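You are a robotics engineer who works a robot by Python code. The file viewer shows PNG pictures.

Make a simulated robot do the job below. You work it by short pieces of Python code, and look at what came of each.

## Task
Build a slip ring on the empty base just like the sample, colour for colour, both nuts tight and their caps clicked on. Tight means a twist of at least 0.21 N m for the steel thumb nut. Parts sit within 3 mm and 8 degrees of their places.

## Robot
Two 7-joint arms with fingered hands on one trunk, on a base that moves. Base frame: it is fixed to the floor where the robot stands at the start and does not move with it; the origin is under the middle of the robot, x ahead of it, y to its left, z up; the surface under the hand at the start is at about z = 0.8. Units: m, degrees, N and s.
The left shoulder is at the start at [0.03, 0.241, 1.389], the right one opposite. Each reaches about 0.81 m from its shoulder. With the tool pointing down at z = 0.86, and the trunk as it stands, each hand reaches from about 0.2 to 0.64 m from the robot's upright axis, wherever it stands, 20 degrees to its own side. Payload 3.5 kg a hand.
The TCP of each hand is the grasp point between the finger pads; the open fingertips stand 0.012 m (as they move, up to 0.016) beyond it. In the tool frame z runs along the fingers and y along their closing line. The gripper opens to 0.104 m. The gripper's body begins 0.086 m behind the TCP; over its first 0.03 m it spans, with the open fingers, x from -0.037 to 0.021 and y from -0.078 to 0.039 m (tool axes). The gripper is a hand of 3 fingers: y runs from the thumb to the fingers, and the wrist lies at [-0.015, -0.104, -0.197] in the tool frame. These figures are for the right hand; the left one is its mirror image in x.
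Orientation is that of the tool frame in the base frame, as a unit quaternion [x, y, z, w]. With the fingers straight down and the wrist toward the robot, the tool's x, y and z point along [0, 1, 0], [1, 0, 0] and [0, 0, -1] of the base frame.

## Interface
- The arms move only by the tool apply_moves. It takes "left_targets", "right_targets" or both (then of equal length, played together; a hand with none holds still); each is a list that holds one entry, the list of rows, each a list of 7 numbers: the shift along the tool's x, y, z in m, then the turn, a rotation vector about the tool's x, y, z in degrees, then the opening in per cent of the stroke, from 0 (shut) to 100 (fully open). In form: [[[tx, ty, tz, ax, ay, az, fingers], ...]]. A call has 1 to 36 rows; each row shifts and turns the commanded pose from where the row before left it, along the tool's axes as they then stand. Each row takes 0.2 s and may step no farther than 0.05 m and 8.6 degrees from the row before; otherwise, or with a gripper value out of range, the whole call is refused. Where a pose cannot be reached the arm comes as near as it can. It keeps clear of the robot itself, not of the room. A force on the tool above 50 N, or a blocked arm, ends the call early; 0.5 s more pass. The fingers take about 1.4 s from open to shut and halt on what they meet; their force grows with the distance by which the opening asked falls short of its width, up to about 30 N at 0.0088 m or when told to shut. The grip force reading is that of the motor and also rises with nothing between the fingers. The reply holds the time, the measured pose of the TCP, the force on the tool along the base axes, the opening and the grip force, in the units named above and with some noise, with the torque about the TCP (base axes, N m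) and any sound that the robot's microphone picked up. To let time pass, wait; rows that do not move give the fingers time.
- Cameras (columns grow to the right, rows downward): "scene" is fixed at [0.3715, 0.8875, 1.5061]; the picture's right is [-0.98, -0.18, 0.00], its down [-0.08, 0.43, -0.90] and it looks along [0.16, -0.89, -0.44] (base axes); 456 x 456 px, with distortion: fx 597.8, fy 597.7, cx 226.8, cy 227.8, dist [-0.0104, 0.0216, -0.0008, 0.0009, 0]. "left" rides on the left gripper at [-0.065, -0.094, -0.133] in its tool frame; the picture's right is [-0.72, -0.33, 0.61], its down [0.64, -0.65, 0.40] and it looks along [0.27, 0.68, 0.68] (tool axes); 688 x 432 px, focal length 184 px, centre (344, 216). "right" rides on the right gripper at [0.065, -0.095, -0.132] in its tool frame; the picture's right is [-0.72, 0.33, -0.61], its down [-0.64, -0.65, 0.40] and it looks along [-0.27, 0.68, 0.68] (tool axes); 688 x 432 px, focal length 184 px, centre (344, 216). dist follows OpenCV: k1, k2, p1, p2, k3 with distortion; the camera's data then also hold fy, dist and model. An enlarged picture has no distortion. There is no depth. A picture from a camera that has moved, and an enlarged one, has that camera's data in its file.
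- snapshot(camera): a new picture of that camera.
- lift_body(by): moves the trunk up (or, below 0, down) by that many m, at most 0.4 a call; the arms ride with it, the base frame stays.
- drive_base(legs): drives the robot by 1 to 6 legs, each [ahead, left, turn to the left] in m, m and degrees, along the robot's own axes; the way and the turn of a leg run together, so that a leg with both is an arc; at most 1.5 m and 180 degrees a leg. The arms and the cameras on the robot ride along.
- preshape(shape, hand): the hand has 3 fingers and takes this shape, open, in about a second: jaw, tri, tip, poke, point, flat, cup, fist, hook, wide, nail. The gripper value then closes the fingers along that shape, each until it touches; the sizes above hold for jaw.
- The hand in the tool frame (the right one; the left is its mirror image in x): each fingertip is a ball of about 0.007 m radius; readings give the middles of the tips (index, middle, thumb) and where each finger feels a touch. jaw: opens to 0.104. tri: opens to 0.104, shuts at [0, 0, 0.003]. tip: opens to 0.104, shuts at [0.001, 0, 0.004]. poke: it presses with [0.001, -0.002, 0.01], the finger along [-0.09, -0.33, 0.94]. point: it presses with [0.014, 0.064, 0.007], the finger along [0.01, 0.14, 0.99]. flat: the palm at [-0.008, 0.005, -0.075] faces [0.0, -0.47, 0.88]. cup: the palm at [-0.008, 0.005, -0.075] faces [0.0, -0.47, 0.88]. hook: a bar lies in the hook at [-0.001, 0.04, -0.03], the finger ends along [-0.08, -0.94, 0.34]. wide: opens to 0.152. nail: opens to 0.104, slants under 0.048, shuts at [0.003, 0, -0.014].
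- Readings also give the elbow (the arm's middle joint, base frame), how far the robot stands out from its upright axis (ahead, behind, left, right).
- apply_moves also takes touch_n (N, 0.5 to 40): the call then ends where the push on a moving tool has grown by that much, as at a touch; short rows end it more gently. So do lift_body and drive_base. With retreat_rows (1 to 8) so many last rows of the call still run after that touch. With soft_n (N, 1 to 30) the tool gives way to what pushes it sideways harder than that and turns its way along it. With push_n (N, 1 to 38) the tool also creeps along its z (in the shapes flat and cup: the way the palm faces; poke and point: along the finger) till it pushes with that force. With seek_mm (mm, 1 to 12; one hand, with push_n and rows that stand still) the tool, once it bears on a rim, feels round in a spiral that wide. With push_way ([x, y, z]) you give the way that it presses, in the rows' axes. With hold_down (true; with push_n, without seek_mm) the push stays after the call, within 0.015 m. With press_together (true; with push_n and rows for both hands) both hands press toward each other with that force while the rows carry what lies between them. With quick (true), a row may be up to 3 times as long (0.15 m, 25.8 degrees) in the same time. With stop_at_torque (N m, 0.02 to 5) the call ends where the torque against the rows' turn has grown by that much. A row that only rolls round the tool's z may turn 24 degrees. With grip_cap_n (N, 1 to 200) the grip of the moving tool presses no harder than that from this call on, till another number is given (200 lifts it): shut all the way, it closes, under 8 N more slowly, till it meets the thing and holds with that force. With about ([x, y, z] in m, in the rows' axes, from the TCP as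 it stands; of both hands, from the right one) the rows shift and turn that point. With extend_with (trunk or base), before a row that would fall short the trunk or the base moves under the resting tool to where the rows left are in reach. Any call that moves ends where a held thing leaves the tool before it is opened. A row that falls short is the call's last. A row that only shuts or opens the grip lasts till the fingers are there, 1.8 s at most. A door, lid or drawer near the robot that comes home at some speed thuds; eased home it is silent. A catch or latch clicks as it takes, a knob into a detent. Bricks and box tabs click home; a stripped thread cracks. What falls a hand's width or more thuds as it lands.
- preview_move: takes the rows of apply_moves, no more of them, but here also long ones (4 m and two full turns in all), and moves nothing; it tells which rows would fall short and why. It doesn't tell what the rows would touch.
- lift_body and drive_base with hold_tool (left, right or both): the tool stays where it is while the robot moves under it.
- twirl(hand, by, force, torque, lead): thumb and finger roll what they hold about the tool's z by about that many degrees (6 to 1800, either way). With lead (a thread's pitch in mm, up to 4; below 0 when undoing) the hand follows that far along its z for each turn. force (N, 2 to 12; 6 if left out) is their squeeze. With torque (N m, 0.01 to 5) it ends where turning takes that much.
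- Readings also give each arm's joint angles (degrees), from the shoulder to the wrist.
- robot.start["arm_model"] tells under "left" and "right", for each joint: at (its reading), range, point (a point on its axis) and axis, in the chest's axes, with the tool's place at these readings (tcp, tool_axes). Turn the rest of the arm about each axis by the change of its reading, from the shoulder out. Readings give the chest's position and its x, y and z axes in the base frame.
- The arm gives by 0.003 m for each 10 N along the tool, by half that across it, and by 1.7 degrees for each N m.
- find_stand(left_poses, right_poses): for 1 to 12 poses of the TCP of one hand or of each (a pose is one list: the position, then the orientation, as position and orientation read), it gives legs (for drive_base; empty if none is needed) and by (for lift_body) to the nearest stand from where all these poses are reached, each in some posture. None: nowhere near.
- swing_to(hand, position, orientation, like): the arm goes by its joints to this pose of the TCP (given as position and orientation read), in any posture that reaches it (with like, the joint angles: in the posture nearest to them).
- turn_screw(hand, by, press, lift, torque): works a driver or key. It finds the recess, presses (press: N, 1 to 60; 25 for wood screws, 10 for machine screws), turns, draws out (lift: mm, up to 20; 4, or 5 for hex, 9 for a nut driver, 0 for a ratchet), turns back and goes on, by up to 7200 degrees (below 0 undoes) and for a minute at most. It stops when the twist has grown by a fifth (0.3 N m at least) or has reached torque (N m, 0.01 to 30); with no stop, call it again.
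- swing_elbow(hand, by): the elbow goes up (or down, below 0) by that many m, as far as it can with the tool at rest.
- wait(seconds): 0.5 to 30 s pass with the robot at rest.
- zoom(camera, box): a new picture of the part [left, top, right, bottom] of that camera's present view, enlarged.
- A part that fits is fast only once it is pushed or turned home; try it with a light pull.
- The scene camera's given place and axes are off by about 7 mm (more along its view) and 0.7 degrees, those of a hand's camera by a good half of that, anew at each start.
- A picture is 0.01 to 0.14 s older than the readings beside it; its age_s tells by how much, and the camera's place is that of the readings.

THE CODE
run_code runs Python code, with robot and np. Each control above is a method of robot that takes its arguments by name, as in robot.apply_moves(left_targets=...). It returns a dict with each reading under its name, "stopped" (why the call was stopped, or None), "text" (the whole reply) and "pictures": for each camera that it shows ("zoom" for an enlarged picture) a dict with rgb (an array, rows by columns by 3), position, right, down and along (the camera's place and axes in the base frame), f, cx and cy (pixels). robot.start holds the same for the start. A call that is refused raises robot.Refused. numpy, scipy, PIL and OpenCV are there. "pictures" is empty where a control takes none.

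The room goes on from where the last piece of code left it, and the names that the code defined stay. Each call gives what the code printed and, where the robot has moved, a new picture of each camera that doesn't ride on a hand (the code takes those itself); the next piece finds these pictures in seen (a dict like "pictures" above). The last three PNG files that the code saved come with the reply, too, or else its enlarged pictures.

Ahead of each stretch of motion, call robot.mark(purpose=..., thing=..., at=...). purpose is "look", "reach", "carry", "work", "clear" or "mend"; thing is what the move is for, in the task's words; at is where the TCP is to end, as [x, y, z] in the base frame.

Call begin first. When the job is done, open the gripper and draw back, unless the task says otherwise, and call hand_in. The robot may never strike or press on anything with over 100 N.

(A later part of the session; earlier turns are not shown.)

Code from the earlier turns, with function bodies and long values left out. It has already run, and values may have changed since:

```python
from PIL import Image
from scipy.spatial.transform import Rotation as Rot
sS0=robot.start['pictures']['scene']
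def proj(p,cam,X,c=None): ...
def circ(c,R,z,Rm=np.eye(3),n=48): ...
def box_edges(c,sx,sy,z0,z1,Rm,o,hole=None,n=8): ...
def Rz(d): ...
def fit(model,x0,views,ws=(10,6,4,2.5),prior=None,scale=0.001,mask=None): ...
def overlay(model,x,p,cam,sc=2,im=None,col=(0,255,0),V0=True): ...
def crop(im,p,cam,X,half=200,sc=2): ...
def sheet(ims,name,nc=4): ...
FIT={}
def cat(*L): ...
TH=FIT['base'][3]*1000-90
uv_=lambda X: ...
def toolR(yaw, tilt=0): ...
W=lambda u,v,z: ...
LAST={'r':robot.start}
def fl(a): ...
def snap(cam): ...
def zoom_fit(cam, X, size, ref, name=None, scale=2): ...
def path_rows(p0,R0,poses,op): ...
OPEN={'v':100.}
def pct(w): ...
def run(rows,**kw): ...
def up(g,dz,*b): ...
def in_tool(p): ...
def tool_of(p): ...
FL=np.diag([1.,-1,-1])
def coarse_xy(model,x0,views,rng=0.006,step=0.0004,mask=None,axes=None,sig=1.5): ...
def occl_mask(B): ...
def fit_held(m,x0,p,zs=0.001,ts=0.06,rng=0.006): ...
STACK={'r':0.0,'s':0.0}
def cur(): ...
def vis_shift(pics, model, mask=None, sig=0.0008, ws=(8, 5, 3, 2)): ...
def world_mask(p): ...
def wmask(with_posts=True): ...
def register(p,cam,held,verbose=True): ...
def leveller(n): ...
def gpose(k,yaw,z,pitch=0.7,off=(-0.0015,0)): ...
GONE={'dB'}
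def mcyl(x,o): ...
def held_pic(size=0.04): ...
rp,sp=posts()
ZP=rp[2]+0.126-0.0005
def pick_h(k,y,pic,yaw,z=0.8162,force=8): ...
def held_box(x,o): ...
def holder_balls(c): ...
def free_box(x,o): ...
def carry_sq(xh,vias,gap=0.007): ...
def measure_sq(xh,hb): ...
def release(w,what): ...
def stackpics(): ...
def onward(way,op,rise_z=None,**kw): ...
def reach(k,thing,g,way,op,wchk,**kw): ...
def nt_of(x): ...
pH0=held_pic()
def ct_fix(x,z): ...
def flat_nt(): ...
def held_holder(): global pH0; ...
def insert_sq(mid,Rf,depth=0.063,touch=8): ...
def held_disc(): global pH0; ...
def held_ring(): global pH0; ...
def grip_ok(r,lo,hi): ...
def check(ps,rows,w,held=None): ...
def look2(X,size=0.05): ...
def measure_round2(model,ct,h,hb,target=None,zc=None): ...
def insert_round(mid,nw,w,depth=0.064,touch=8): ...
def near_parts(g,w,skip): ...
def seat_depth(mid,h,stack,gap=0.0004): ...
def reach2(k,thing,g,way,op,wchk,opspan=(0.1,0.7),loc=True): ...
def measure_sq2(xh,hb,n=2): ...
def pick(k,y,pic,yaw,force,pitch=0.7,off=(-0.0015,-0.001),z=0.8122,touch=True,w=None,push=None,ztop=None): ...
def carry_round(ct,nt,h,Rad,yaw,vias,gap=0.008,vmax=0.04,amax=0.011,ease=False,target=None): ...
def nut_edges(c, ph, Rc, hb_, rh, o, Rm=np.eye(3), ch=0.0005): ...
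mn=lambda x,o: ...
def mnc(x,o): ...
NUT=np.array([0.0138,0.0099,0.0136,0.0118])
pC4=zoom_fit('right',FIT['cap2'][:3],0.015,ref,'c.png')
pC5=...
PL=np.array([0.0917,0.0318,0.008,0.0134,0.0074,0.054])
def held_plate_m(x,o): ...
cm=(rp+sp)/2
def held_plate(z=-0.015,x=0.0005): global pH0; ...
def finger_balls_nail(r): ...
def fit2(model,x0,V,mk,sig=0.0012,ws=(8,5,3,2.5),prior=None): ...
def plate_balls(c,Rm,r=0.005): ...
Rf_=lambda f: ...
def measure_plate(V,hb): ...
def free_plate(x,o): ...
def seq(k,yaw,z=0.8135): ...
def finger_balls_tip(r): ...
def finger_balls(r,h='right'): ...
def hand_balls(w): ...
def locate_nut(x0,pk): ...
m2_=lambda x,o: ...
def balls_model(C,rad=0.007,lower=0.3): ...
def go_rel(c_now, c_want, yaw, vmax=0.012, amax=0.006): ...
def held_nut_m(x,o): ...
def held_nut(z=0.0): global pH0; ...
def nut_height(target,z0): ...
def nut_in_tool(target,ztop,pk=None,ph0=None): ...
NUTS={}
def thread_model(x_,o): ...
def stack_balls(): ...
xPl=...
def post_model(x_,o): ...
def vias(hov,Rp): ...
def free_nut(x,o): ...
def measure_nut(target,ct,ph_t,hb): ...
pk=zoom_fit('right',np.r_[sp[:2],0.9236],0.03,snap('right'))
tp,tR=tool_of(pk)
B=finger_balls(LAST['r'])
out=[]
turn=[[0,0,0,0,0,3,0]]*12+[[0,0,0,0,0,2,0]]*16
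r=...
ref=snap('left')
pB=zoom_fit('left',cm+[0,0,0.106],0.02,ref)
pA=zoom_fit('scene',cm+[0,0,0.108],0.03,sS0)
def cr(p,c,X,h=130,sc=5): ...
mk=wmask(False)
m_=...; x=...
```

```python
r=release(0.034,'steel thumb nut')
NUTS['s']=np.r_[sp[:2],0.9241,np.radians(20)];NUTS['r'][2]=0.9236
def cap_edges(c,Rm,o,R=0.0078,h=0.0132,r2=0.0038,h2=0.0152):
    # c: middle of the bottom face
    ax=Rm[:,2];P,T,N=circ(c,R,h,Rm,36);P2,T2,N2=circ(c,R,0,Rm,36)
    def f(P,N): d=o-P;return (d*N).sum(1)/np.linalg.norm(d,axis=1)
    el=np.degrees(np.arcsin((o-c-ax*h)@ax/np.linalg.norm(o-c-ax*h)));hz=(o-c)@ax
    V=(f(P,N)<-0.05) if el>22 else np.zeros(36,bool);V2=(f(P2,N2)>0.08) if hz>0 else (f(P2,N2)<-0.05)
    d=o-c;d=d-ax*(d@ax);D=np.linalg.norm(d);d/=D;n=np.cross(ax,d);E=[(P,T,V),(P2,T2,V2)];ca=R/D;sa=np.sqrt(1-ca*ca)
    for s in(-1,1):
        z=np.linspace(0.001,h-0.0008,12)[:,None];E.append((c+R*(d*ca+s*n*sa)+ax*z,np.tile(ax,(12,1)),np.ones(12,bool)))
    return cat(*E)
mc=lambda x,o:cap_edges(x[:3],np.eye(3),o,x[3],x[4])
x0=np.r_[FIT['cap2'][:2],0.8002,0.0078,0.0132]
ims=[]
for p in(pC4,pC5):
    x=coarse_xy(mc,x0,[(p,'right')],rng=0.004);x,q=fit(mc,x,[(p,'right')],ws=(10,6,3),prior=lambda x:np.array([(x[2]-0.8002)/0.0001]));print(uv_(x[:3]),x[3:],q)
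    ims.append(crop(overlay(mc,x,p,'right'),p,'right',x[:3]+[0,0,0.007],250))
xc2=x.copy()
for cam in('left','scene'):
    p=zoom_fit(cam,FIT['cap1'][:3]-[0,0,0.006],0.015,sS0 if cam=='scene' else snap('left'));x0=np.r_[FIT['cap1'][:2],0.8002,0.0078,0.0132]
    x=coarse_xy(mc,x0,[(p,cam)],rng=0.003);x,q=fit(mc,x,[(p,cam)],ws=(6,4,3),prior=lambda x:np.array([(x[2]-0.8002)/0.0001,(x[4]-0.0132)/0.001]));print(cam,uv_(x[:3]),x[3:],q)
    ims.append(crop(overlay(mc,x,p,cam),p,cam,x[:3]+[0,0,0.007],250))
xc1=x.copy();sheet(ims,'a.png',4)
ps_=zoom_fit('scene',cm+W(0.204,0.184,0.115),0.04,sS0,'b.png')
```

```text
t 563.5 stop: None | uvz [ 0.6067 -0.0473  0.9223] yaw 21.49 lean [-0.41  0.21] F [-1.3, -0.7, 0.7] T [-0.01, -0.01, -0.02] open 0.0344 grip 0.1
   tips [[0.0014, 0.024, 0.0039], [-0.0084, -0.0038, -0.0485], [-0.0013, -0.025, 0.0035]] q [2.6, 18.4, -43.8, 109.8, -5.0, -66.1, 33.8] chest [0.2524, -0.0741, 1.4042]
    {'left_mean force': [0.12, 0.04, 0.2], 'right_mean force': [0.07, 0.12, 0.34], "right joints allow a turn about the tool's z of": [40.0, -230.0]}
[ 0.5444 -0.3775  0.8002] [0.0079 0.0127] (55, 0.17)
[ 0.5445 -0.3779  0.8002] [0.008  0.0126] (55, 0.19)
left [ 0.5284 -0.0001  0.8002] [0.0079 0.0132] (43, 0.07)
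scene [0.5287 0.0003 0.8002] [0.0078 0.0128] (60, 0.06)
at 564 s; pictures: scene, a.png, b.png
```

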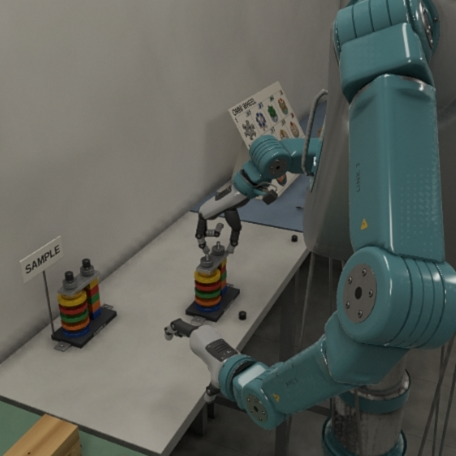

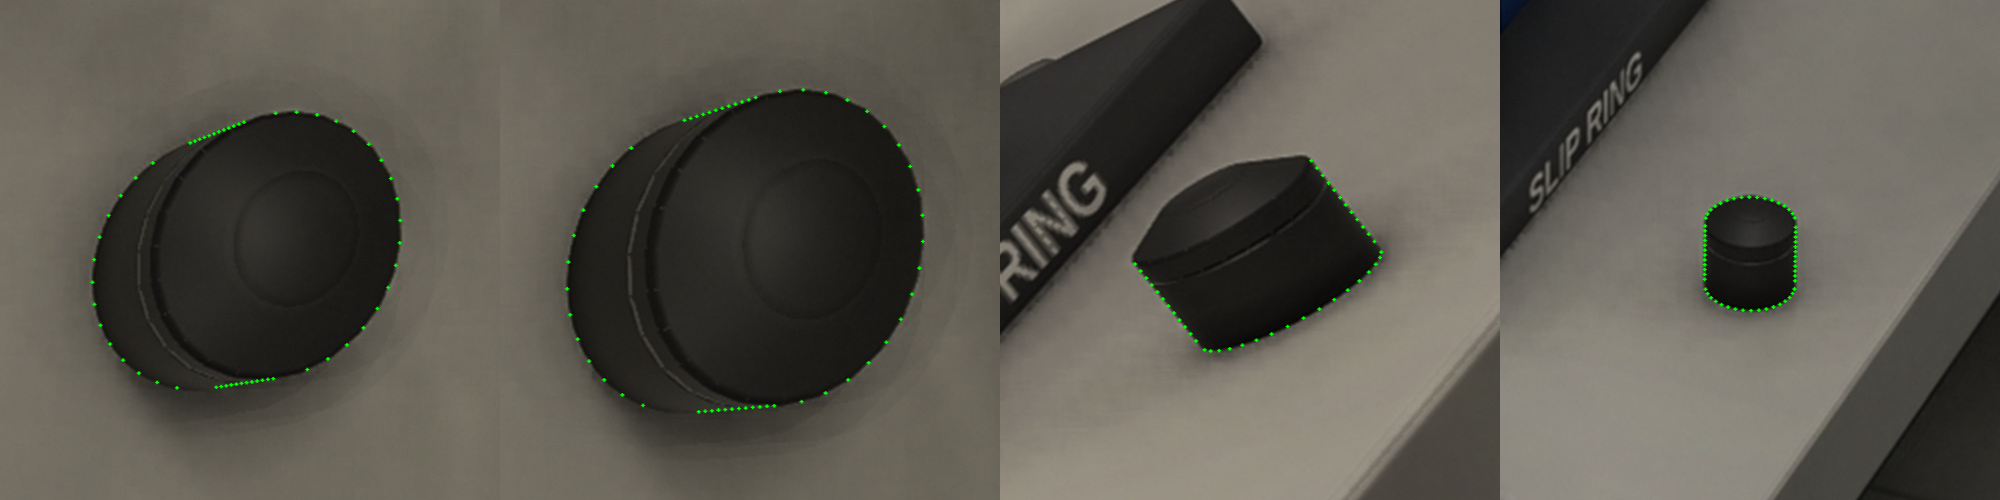

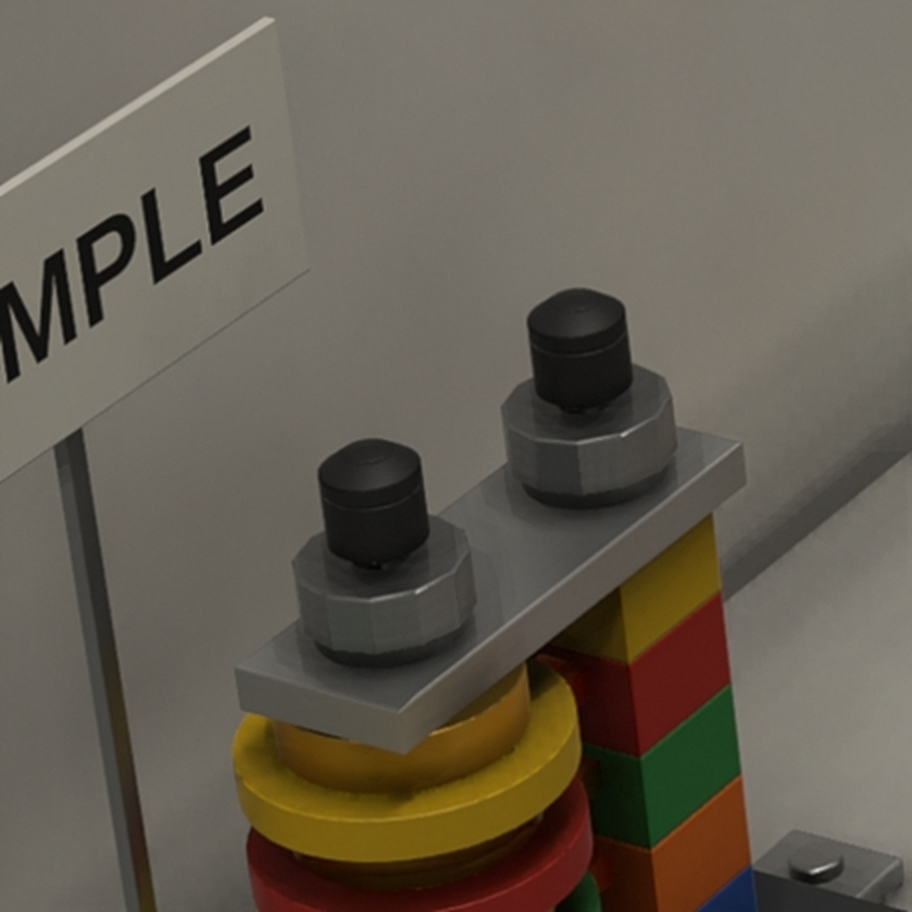

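```python
CAPD=(0.0079,0.0129)
# sample: height of the cap's rim over the nut's top
for nm,q_ in(('r',rp),('s',sp)):
    c0=q_+W(0.204,0.184,0);out=[]
    for ph in(0,10,20):
        m_=lambda x,o:cat(nut_edges(np.r_[x[:2],0.9238],x[3]*100,NUT[0],NUT[1],0,o),cap_edges(np.r_[x[:2],0.9238+x[2]],np.eye(3),o,*CAPD))
        x=np.r_[c0[:2],0.004,np.radians(ph)/100];xx=coarse_xy(lambda x,o:m_(x,o),x,[(ps_,'scene')],rng=0.006)
        x,q=fit(m_,xx,[(ps_,'scene')],ws=(6,4,2.5));out.append((q[1],x))
    x=min(out,key=lambda t:t[0])[1];print(nm,'cap rim over nut mm',round(x[2]*1000,2),min(o_[0] for o_ in out))
def locate_cap(x0,pk):
    m_=lambda x,o:cap_edges(x[:3],np.eye(3),o,*CAPD);mk=world_mask(pk);tp,tR=tool_of(pk)
    x=coarse_xy(m_,x0[:3],[(pk,'right')],rng=0.005,mask=mk)
    for zs in(0.003,0.0003,0.001):
        x_,q=fit(m_,x,[(pk,'right')],ws=(8,5,3),mask=mk,prior=lambda x:np.array([(x[2]-0.8002)/zs]));print(zs,tR.T@(x_-tp),uv_(x_),q)
    Image.fromarray(overlay(m_,x_,pk,'right')).save('a.png');return tR.T@(x_-tp)
STACK['r']=STACK['s']=0.098
k='cap2';yaw=8;FIT[k][:2]=xc2[:2]
g=gpose(k,yaw,0.8132,pitch=0,off=(0.0002,-0.0008))
way=[(W(0.597,-0.13,ZP+0.024),toolR(TH+16),0.04),up(g,0.07,0.045),up(g,0.023)]
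ps,rows=onward(way,0.028,rise_z=ZP+0.024)
if check(ps,rows,0.03):
    robot.mark(purpose='reach',thing='cap',at=fl(g[0]));r=run(rows)
    pk=zoom_fit('right',xc2[:3]+[0,0,0.007],0.025,snap('right'));cC=locate_cap(xc2,pk)
```

```text
r cap rim over nut mm 3.17 0.28
s cap rim over nut mm 3.15 0.25
14 rows; clear {'rp': 30, 'sp': 4, 'stack': 19, 'stack_s': 11} from 1 | every row is in reach
t 566.7 stop: None | uvz [ 0.5479 -0.3786  0.8361] yaw 8.11 lean [0.38 0.16] F [0.5, -0.4, 0.0] T [-0.02, -0.01, -0.03] open 0.0272 grip 0.1
   tips [[0.0015, 0.0216, 0.0037], [-0.0094, -0.0033, -0.0471], [-0.0001, -0.0204, 0.0036]] q [-30.0, 50.5, -15.5, 96.9, 7.1, -19.1, 43.3] chest [0.2524, -0.0741, 1.4041]
    {"right joints allow a turn about the tool's z of": [90.0, -290.0]}
0.003 [ 0.0008 -0.0023  0.0375] [ 0.5453 -0.3777  0.7994] (37, 0.19)
0.0003 [ 0.001  -0.0026  0.0371] [ 0.545  -0.3775  0.7998] (37, 0.24)
0.001 [ 0.0008 -0.0024  0.0374] [ 0.5452 -0.3776  0.7995] (37, 0.18)
at 567 s; pictures: scene, a.png
```

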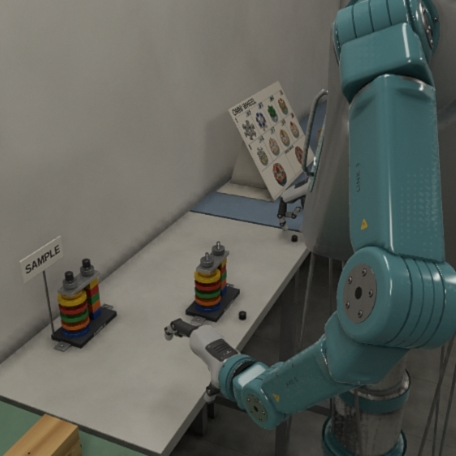

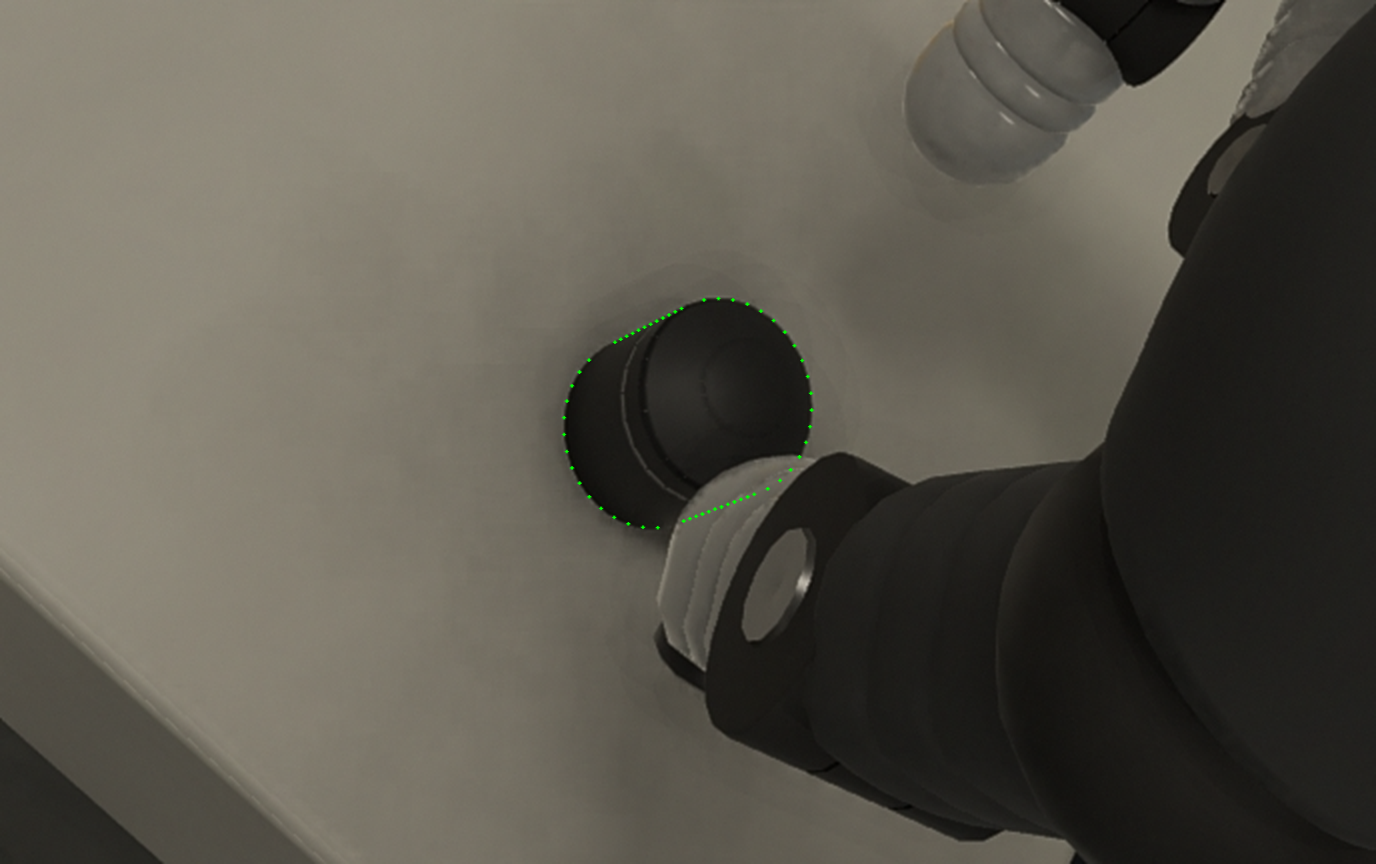

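```python
def held_cap_m(x,o): return cap_edges(x[:3],Rot.from_rotvec([x[3],x[4],0]).as_matrix()@FL,o,*CAPD)
def held_cap():
    global pH0
    pH0=held_pic(0.025);xh=fit_held(held_cap_m,[0.0005,-0.0008,0.0128,0,0],pH0,zs=0.0005,ts=0.03,rng=0.004)
    Image.fromarray(overlay(held_cap_m,xh,in_tool(pH0),'right')).save('a.png');return xh
ps,rows=go_rel(cC,np.array([0.0005,-0.0005,0.0126]),8)
if check(ps,rows,0.03):
    r=run(rows);r=run([[0,0,0,0,0,0,0]]*3,grip_cap_n=6);xh=held_cap()
    zoom_fit('scene',xc2[:3]+[0,0,0.01],0.03,sS0,'b.png');
```

```text
6 rows; clear {} from 0 | every row is in reach
t 568.2 stop: None | uvz [ 0.5451 -0.3766  0.8131] yaw 8.11 lean [0. 0.] F [1.2, 0.0, 3.9] T [0.03, -0.07, 0.0] open 0.0273 grip 0.0
   tips [[0.0, 0.0211, 0.0035], [-0.0094, -0.0033, -0.0471], [-0.0001, -0.0204, 0.0036]] q [-26.6, 47.5, -18.3, 90.9, 6.5, -16.4, 41.7] chest [0.2522, -0.0739, 1.4038]
    {'right_touch': [[0.0033, 0.0223, 0.0118], None, None], "right joints allow a turn about the tool's z of": [80.0, -290.0]}
t 569.4 stop: None | uvz [ 0.5457 -0.3784  0.8119] yaw 8.11 lean [ 0.19 -0.13] F [2.2, -1.3, 4.3] T [0.0, -0.1, -0.01] open 0.0099 grip 6.2
   tips [[0.0016, 0.0109, 0.0039], [-0.0085, -0.0039, -0.0492], [0.0001, -0.0137, 0.0028]] q [-26.5, 47.6, -18.2, 90.8, 6.5, -16.3, 41.7] chest [0.2523, -0.0742, 1.4037]
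    {'left_mean force': [0.16, 0.21, -0.13], 'right_mean force': [1.23, 0.08, 4.82], 'right_touch': [[0.0021, 0.0096, 0.0077], None, [-0.0004, -0.0093, 0.002]], "right joints allow a turn about the tool's z of": [80.0, -290.0]}
in hand [ 0.6  -0.23 12.8 ] [0.07 0.13] (16, 0.03)
at 569 s; pictures: scene, a.png, b.png
```

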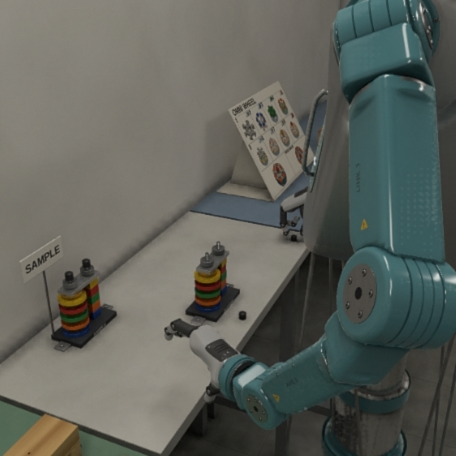

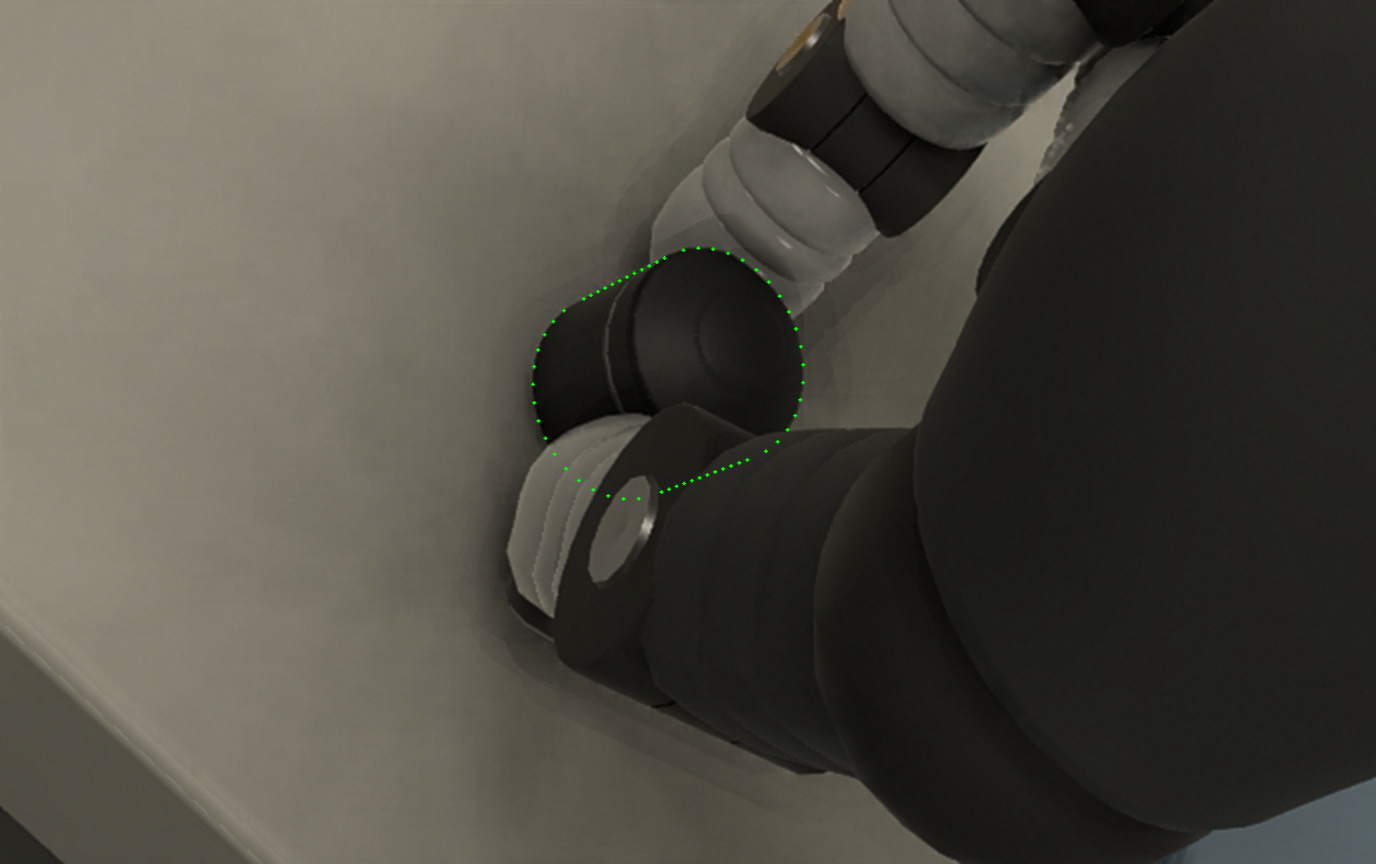

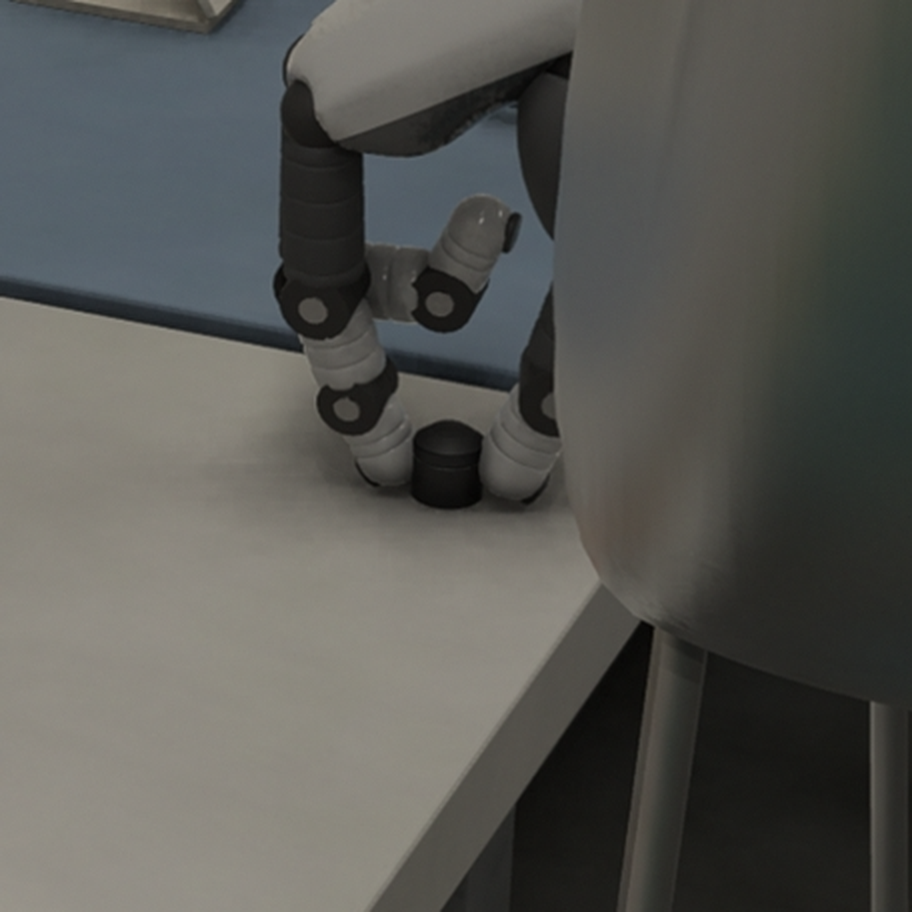

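```python
GONE.add('cap2')
def free_cap(x,o): return cap_edges(x[:3],Rot.from_rotvec([x[3],x[4],0]).as_matrix(),o,*CAPD)
def cap_mask():
    tp,tR=cur();T=np.array(LAST['r']['right_fingertips']);B=finger_balls(LAST['r']);B[:,3]-=0.001;B[:,:3]=tp+B[:,:3]@tR.T;return occl_mask(B)
def measure_cap(target,cb):
    tp,tR=cur();V=look2(np.r_[target[:2],ZP-0.004],0.035);hb=np.array([[*(cb-[0,0,0.007]),0.0115]])
    VR=[register(p,c,hb) for p,c in V];mk=cap_mask();out=[]
    x0=coarse_xy(free_cap,np.r_[tp+tR@cb,0,0],VR,rng=0.003,step=0.0005,mask=mk,axes=np.eye(3))
    for a,b in((0,0),(.04,0),(-.04,0),(0,.04),(0,-.04)):
        x,q=fit(free_cap,x0+[0,0,0,a,b],VR,ws=(6,4,3,2.5),mask=mk,prior=lambda x:x[3:5]/0.04);out.append((q[1]/q[0],x,q))
        nw=Rot.from_rotvec([x[3],x[4],0]).as_matrix()[:,2];print('  ',q,(uv_(x[:3]-np.r_[target[:2],ZP])*1000).round(2),np.degrees(uv_(nw)[:2]).round(1))
    _,x,q=min(out,key=lambda t:t[0])
    sheet([crop(overlay(free_cap,x,p,c,im=overlay(post_model,None,p,c,col=(255,255,0))),p,c,x[:3]-[0,0,0.004],260) for p,c in VR],'a.png',2)
    nw=Rot.from_rotvec([x[3],x[4],0]).as_matrix()[:,2]
    print(q,'rim offset',(uv_(x[:3]-np.r_[target[:2],ZP])*1000).round(2),'tilt',np.degrees(uv_(nw)[:2]).round(2),'in tool',tR.T@(x[:3]-tp));return x[:3],nw
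cb=np.array([0.0006,-0.001,0.0124]);tp,tR=cur()
robot.mark(purpose='carry',thing='cap',at=fl(np.r_[sp[:2],0.94]))
def vias(hov,Rp):
    return [(tp+[0,0,0.04],tR,0.03),(W(0.597,-0.11,hov[2]+0.010),Rp,0.04)]
res=carry_round(cb-[0,0,0.0129],np.array([0,0,-1.]),0.0129,0.0095,20,vias,gap=0.005,vmax=0.036,amax=0.008,ease=True,target=sp)
if res:
    r,hb=res
    if r['stopped'] is None: bot,nw=measure_cap(sp,cb)
```

```text
19 rows; clear {'sp': 5} from 4 | every row is in reach
t 573.5 stop: None | uvz [ 0.6085 -0.0473  0.9547] yaw 19.87 lean [-0.67 -0.04] F [-0.7, 0.1, 0.4] T [0.02, 0.0, 0.02] open 0.0094 grip 6.0
   tips [[0.0008, 0.0123, 0.0054], [-0.0091, -0.0026, -0.058], [0.0001, -0.0137, 0.0028]] q [3.6, 17.8, -43.0, 115.3, -4.9, -73.3, 33.8] chest [0.2533, -0.0738, 1.404]
    {'right_touch': [[-0.0005, 0.007, 0.0037], None, [0.0, -0.0079, 0.0021]], "right joints allow a turn about the tool's z of": [40.0, -240.0]}
aim [ 0.6077 -0.05    0.9547]
 reg scene [0.05 0.14 0.02] (239, 0.55)
 reg left [ 0.39 -1.08 -0.15] (204, 0.67)
   (49, 0.27) [0.96 0.46 5.14] [4.7 1.6]
   (49, 0.26) [0.95 0.46 5.14] [4.7 1.6]
   (49, 0.26) [0.95 0.46 5.14] [4.7 1.6]
   (49, 0.26) [0.95 0.46 5.14] [4.7 1.6]
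   (49, 0.27) [0.96 0.46 5.14] [4.7 1.6]
(49, 0.26) rim offset [0.95 0.46 5.14] tilt [4.66 1.59] in tool [-0.0011 -0.001   0.0116]
at 574 s; pictures: scene, a.png
```

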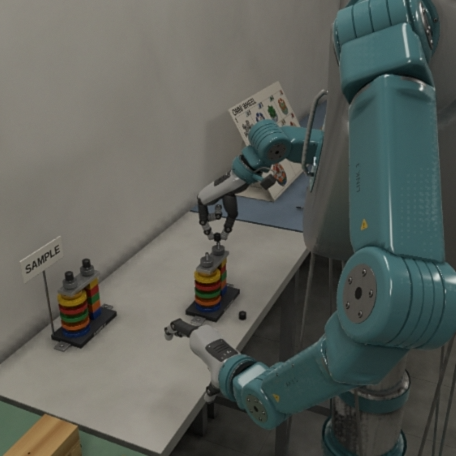

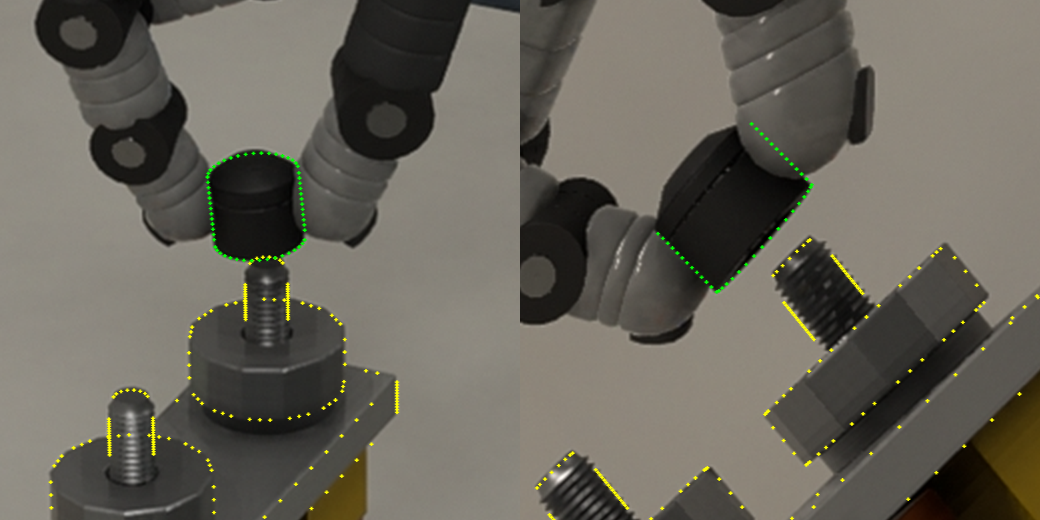

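```python
def cap_rows(bot,nw,target,z_end):
    tp,tR=cur();a=tR.T@(bot-tp);R1=leveller(nw)@tR
    p1=np.r_[target[:2],ZP+0.0022]-R1@a;ps=[((tp+p1)/2,Rot.from_matrix([tR,R1]).mean().as_matrix()),(p1,R1)]
    dz=ZP+0.0022-z_end;n=int(np.ceil(dz/0.0014));ps+=[(p1-[0,0,dz*(i+1)/n],R1) for i in range(n)]
    return ps,path_rows(tp,tR,ps,OPEN['v'])
ps,rows=cap_rows(bot,nw,sp,0.9262);print(robot.preview_move(right_targets=[rows])['text'].split('\n')[0])
r=run(rows,touch_n=3.5);print([l for l in r['text'].split('\n') if 'sound' in l or 'click' in l])
bot,nw=measure_cap(sp,np.array([-0.0008,-0.001,0.0118]))
```

```text
every row is in reach
t 576.5 stop: stopped in row 12 (right hand): the force on the tool changed by as much as was asked; the commanded pose now lies on the row's line, as far along as the tool got | uvz [ 0.6073 -0.0488  0.9408] yaw 19.78 lean [4.08 1.61] F [0.7, -0.3, 1.0] T [-0.01, 0.03, -0.01] open 0.0093 grip 6.4
   tips [[0.0013, 0.0107, 0.0053], [-0.0091, -0.0026, -0.058], [0.0001, -0.0137, 0.0028]] q [-0.2, 19.2, -43.4, 114.2, -10.5, -64.8, 36.6] chest [0.2532, -0.0736, 1.404]
    {'right_touch': [[0.0001, 0.0075, 0.0036], None, [0.0005, -0.008, 0.0017]], "right joints allow a turn about the tool's z of": [40.0, -260.0], 'stopped in row 12 (right hand)': "the force on the tool changed by as much as was asked; the commanded pose now lies on the row's line, as far along as the tool got"}
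[]
 reg scene [ 0.16  0.15 -0.06] (192, 0.59)
 reg left [ 0.38 -1.   -0.23] (169, 0.62)
   (41, 0.51) [-0.06 -0.62 -7.57] [-2.5  3.9]
   (41, 0.47) [-0.03 -0.66 -7.6 ] [-2.4  3.7]
   (41, 0.51) [-0.06 -0.63 -7.58] [-2.5  3.9]
   (41, 0.49) [-0.06 -0.63 -7.58] [-2.5  3.9]
   (41, 0.51) [-0.06 -0.62 -7.57] [-2.5  3.9]
(41, 0.47) rim offset [-0.03 -0.66 -7.6 ] tilt [-2.37  3.69] in tool [-0.0008 -0.0016  0.011 ]
at 576 s; pictures: scene, a.png
```

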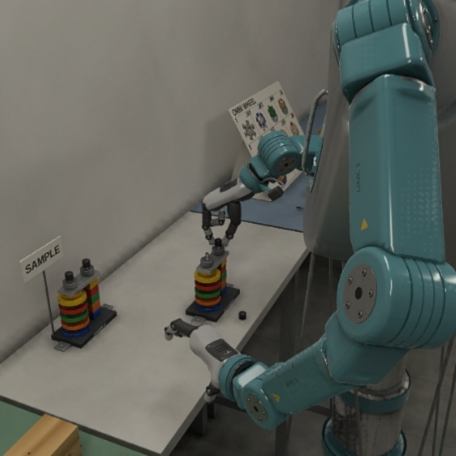

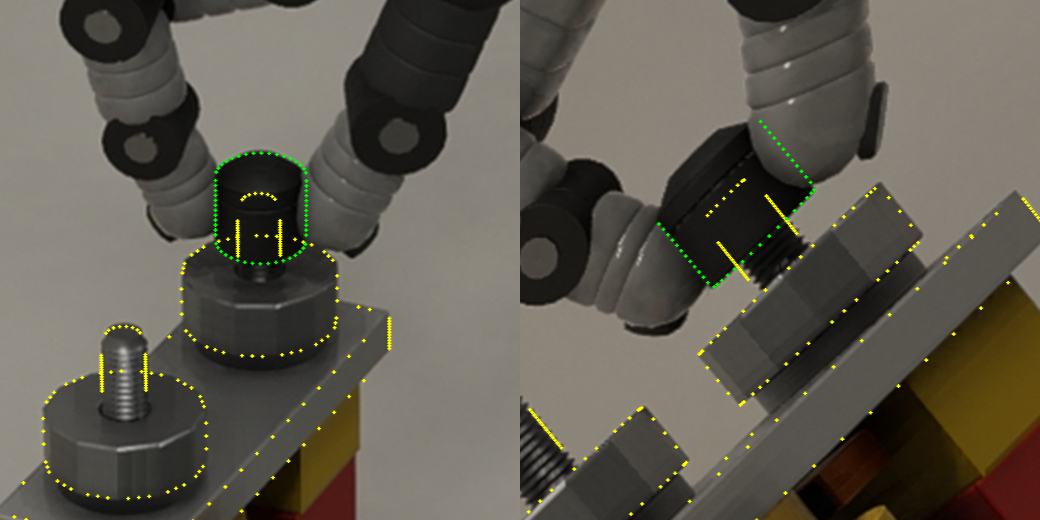

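```python
robot.mark(purpose='work',thing='cap',at=fl(cur()[0]-[0,0,0.003]))
dn=cur()[1].T@np.array([0,0,-1.])
rows=[[0,0,0,0,0,0,0]]*2+[[*(dn*0.0008),0,0,0,0]]*11
r=run(rows,touch_n=15,grip_cap_n=20);print(r['text'].split('chest axes')[1])
bot,nw=measure_cap(sp,np.array([-0.0008,-0.0014,0.0108]))
zoom_fit('left',np.r_[sp[:2],0.93],0.02,snap('left'),'b.png');
```

```text
t 579.4 stop: None | uvz [ 0.6063 -0.0505  0.9366] yaw 19.78 lean [4.29 1.76] F [-2.4, -1.6, 12.4] T [0.0, -0.02, -0.02] open 0.0081 grip 19.8
   tips [[0.0013, 0.0107, 0.0053], [-0.0091, -0.0026, -0.058], [0.0011, -0.0117, 0.0019]] q [-0.6, 19.2, -43.4, 113.5, -11.1, -63.7, 36.9] chest [0.2516, -0.0746, 1.4041]
    {'right_touch': [[0.0011, 0.0073, 0.0039], None, [-0.0003, -0.0072, 0.0029]], "right joints allow a turn about the tool's z of": [40.0, -260.0], 'heard': 'snap'}
: [[0.9866, -0.1615, -0.0226], [0.1616, 0.9869, 0.0002], [0.0223, -0.0038, 0.9997]]
heard: snap
 reg scene [ 0.15  0.16 -0.07] (191, 0.53)
 reg left [ 3.24 -1.88 -0.48] (167, 0.62)
   (31, 0.57) [ 1.6  -5.07 -9.98] [-5.7 22.7]
   (29, 0.49) [-0.42  0.2  -8.37] [-0.1  0.2]
   (32, 0.39) [-1.76  1.87 -5.7 ] [-6.1 25.4]
   (27, 0.35) [ 1.61 -5.19 -9.81] [-6.4 23.9]
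   (40, 0.33) [  3.76  -7.78 -13.04] [-0.5  0.5]
(40, 0.33) rim offset [  3.76  -7.78 -13.04] tilt [-0.48  0.49] in tool [-0.0085  0.0007  0.0131]
at 580 s; pictures: scene, a.png, b.png
```

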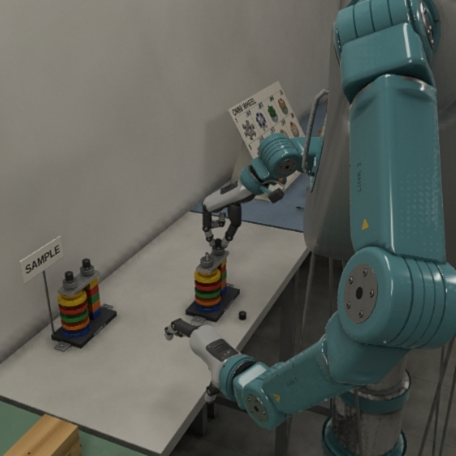

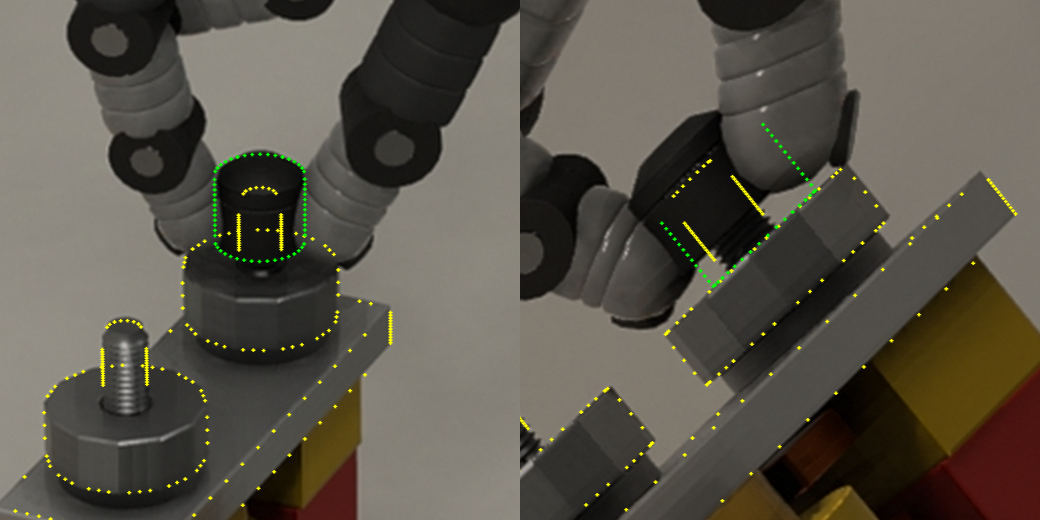

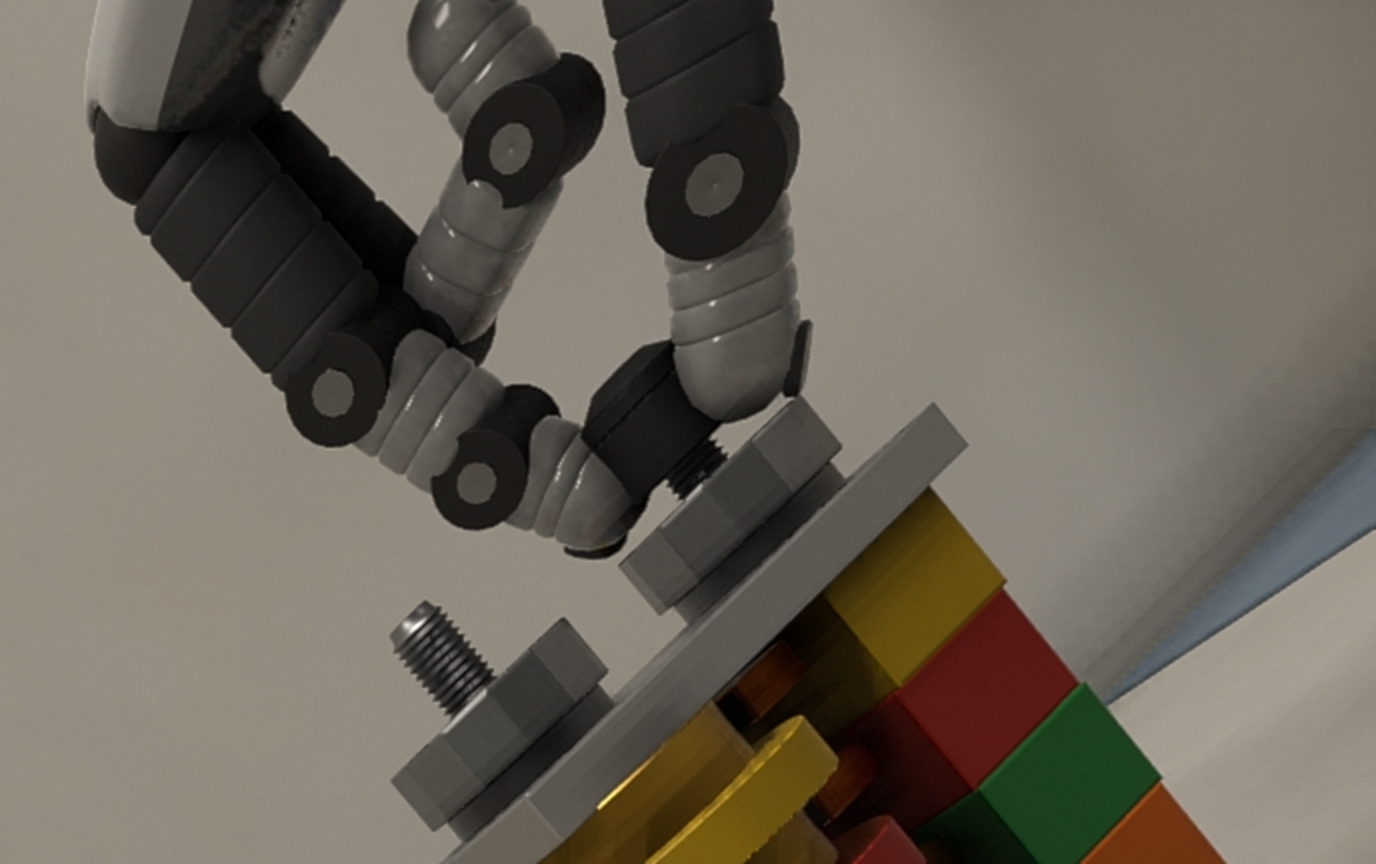

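```python
def cap_gap(c0,p,mk=None,name=None):
    out=[]
    for ph in(0,10,20):
      for g0 in(0.003,0.005):
        m_=lambda x,o:cat(nut_edges(np.r_[x[:2],0.9238],x[3]*100,NUT[0],NUT[1],0,o),cap_edges(np.r_[x[:2],0.9238+x[2]],np.eye(3),o,*CAPD))
        x=np.r_[c0[:2],g0,np.radians(ph)/100];xx=coarse_xy(m_,x,[(p,'scene')],rng=0.006,mask=mk)
        x,q=fit(m_,xx,[(p,'scene')],ws=(6,4,2.5),mask=mk);out.append((q[1]/q[0],x,q))
    _,x,q=min(out,key=lambda t:t[0]);print('rim over nut mm',round(x[2]*1000,2),q,[round(o_[1][2]*1000,1) for o_ in out],uv_(np.r_[x[:2],0]))
    return crop(overlay(m_,x,p,'scene'),p,'scene',np.r_[x[:2],0.928],200)
pA=zoom_fit('scene',cm+[0,0,0.115],0.04,sS0)
ims=[cap_gap(sp,pA,cap_mask()),cap_gap(sp+W(0.204,0.184,0),ps_),cap_gap(rp+W(0.204,0.184,0),ps_)]
sheet([np.array(Image.fromarray(i).resize((660,660),Image.LANCZOS)) for i in ims],'a.png',3)
pL=zoom_fit('left',cm+W(0.204,0.184,0.115),0.03,snap('left'),'b.png')
```

```text
rim over nut mm 4.51 (47, 0.2) [np.float64(4.6), np.float64(4.6), np.float64(4.5), np.float64(4.5), np.float64(4.5), np.float64(4.5)] [ 0.6068 -0.0502  0.    ]
rim over nut mm 3.15 (92, 0.25) [np.float64(3.2), np.float64(3.2), np.float64(3.2), np.float64(3.1), np.float64(3.2), np.float64(3.2)] [0.8066 0.1335 0.    ]
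rim over nut mm 3.17 (93, 0.28) [np.float64(3.2), np.float64(3.2), np.float64(3.2), np.float64(3.2), np.float64(3.2), np.float64(3.2)] [0.8063 0.1874 0.    ]
at 580 s; pictures: a.png, b.png
```

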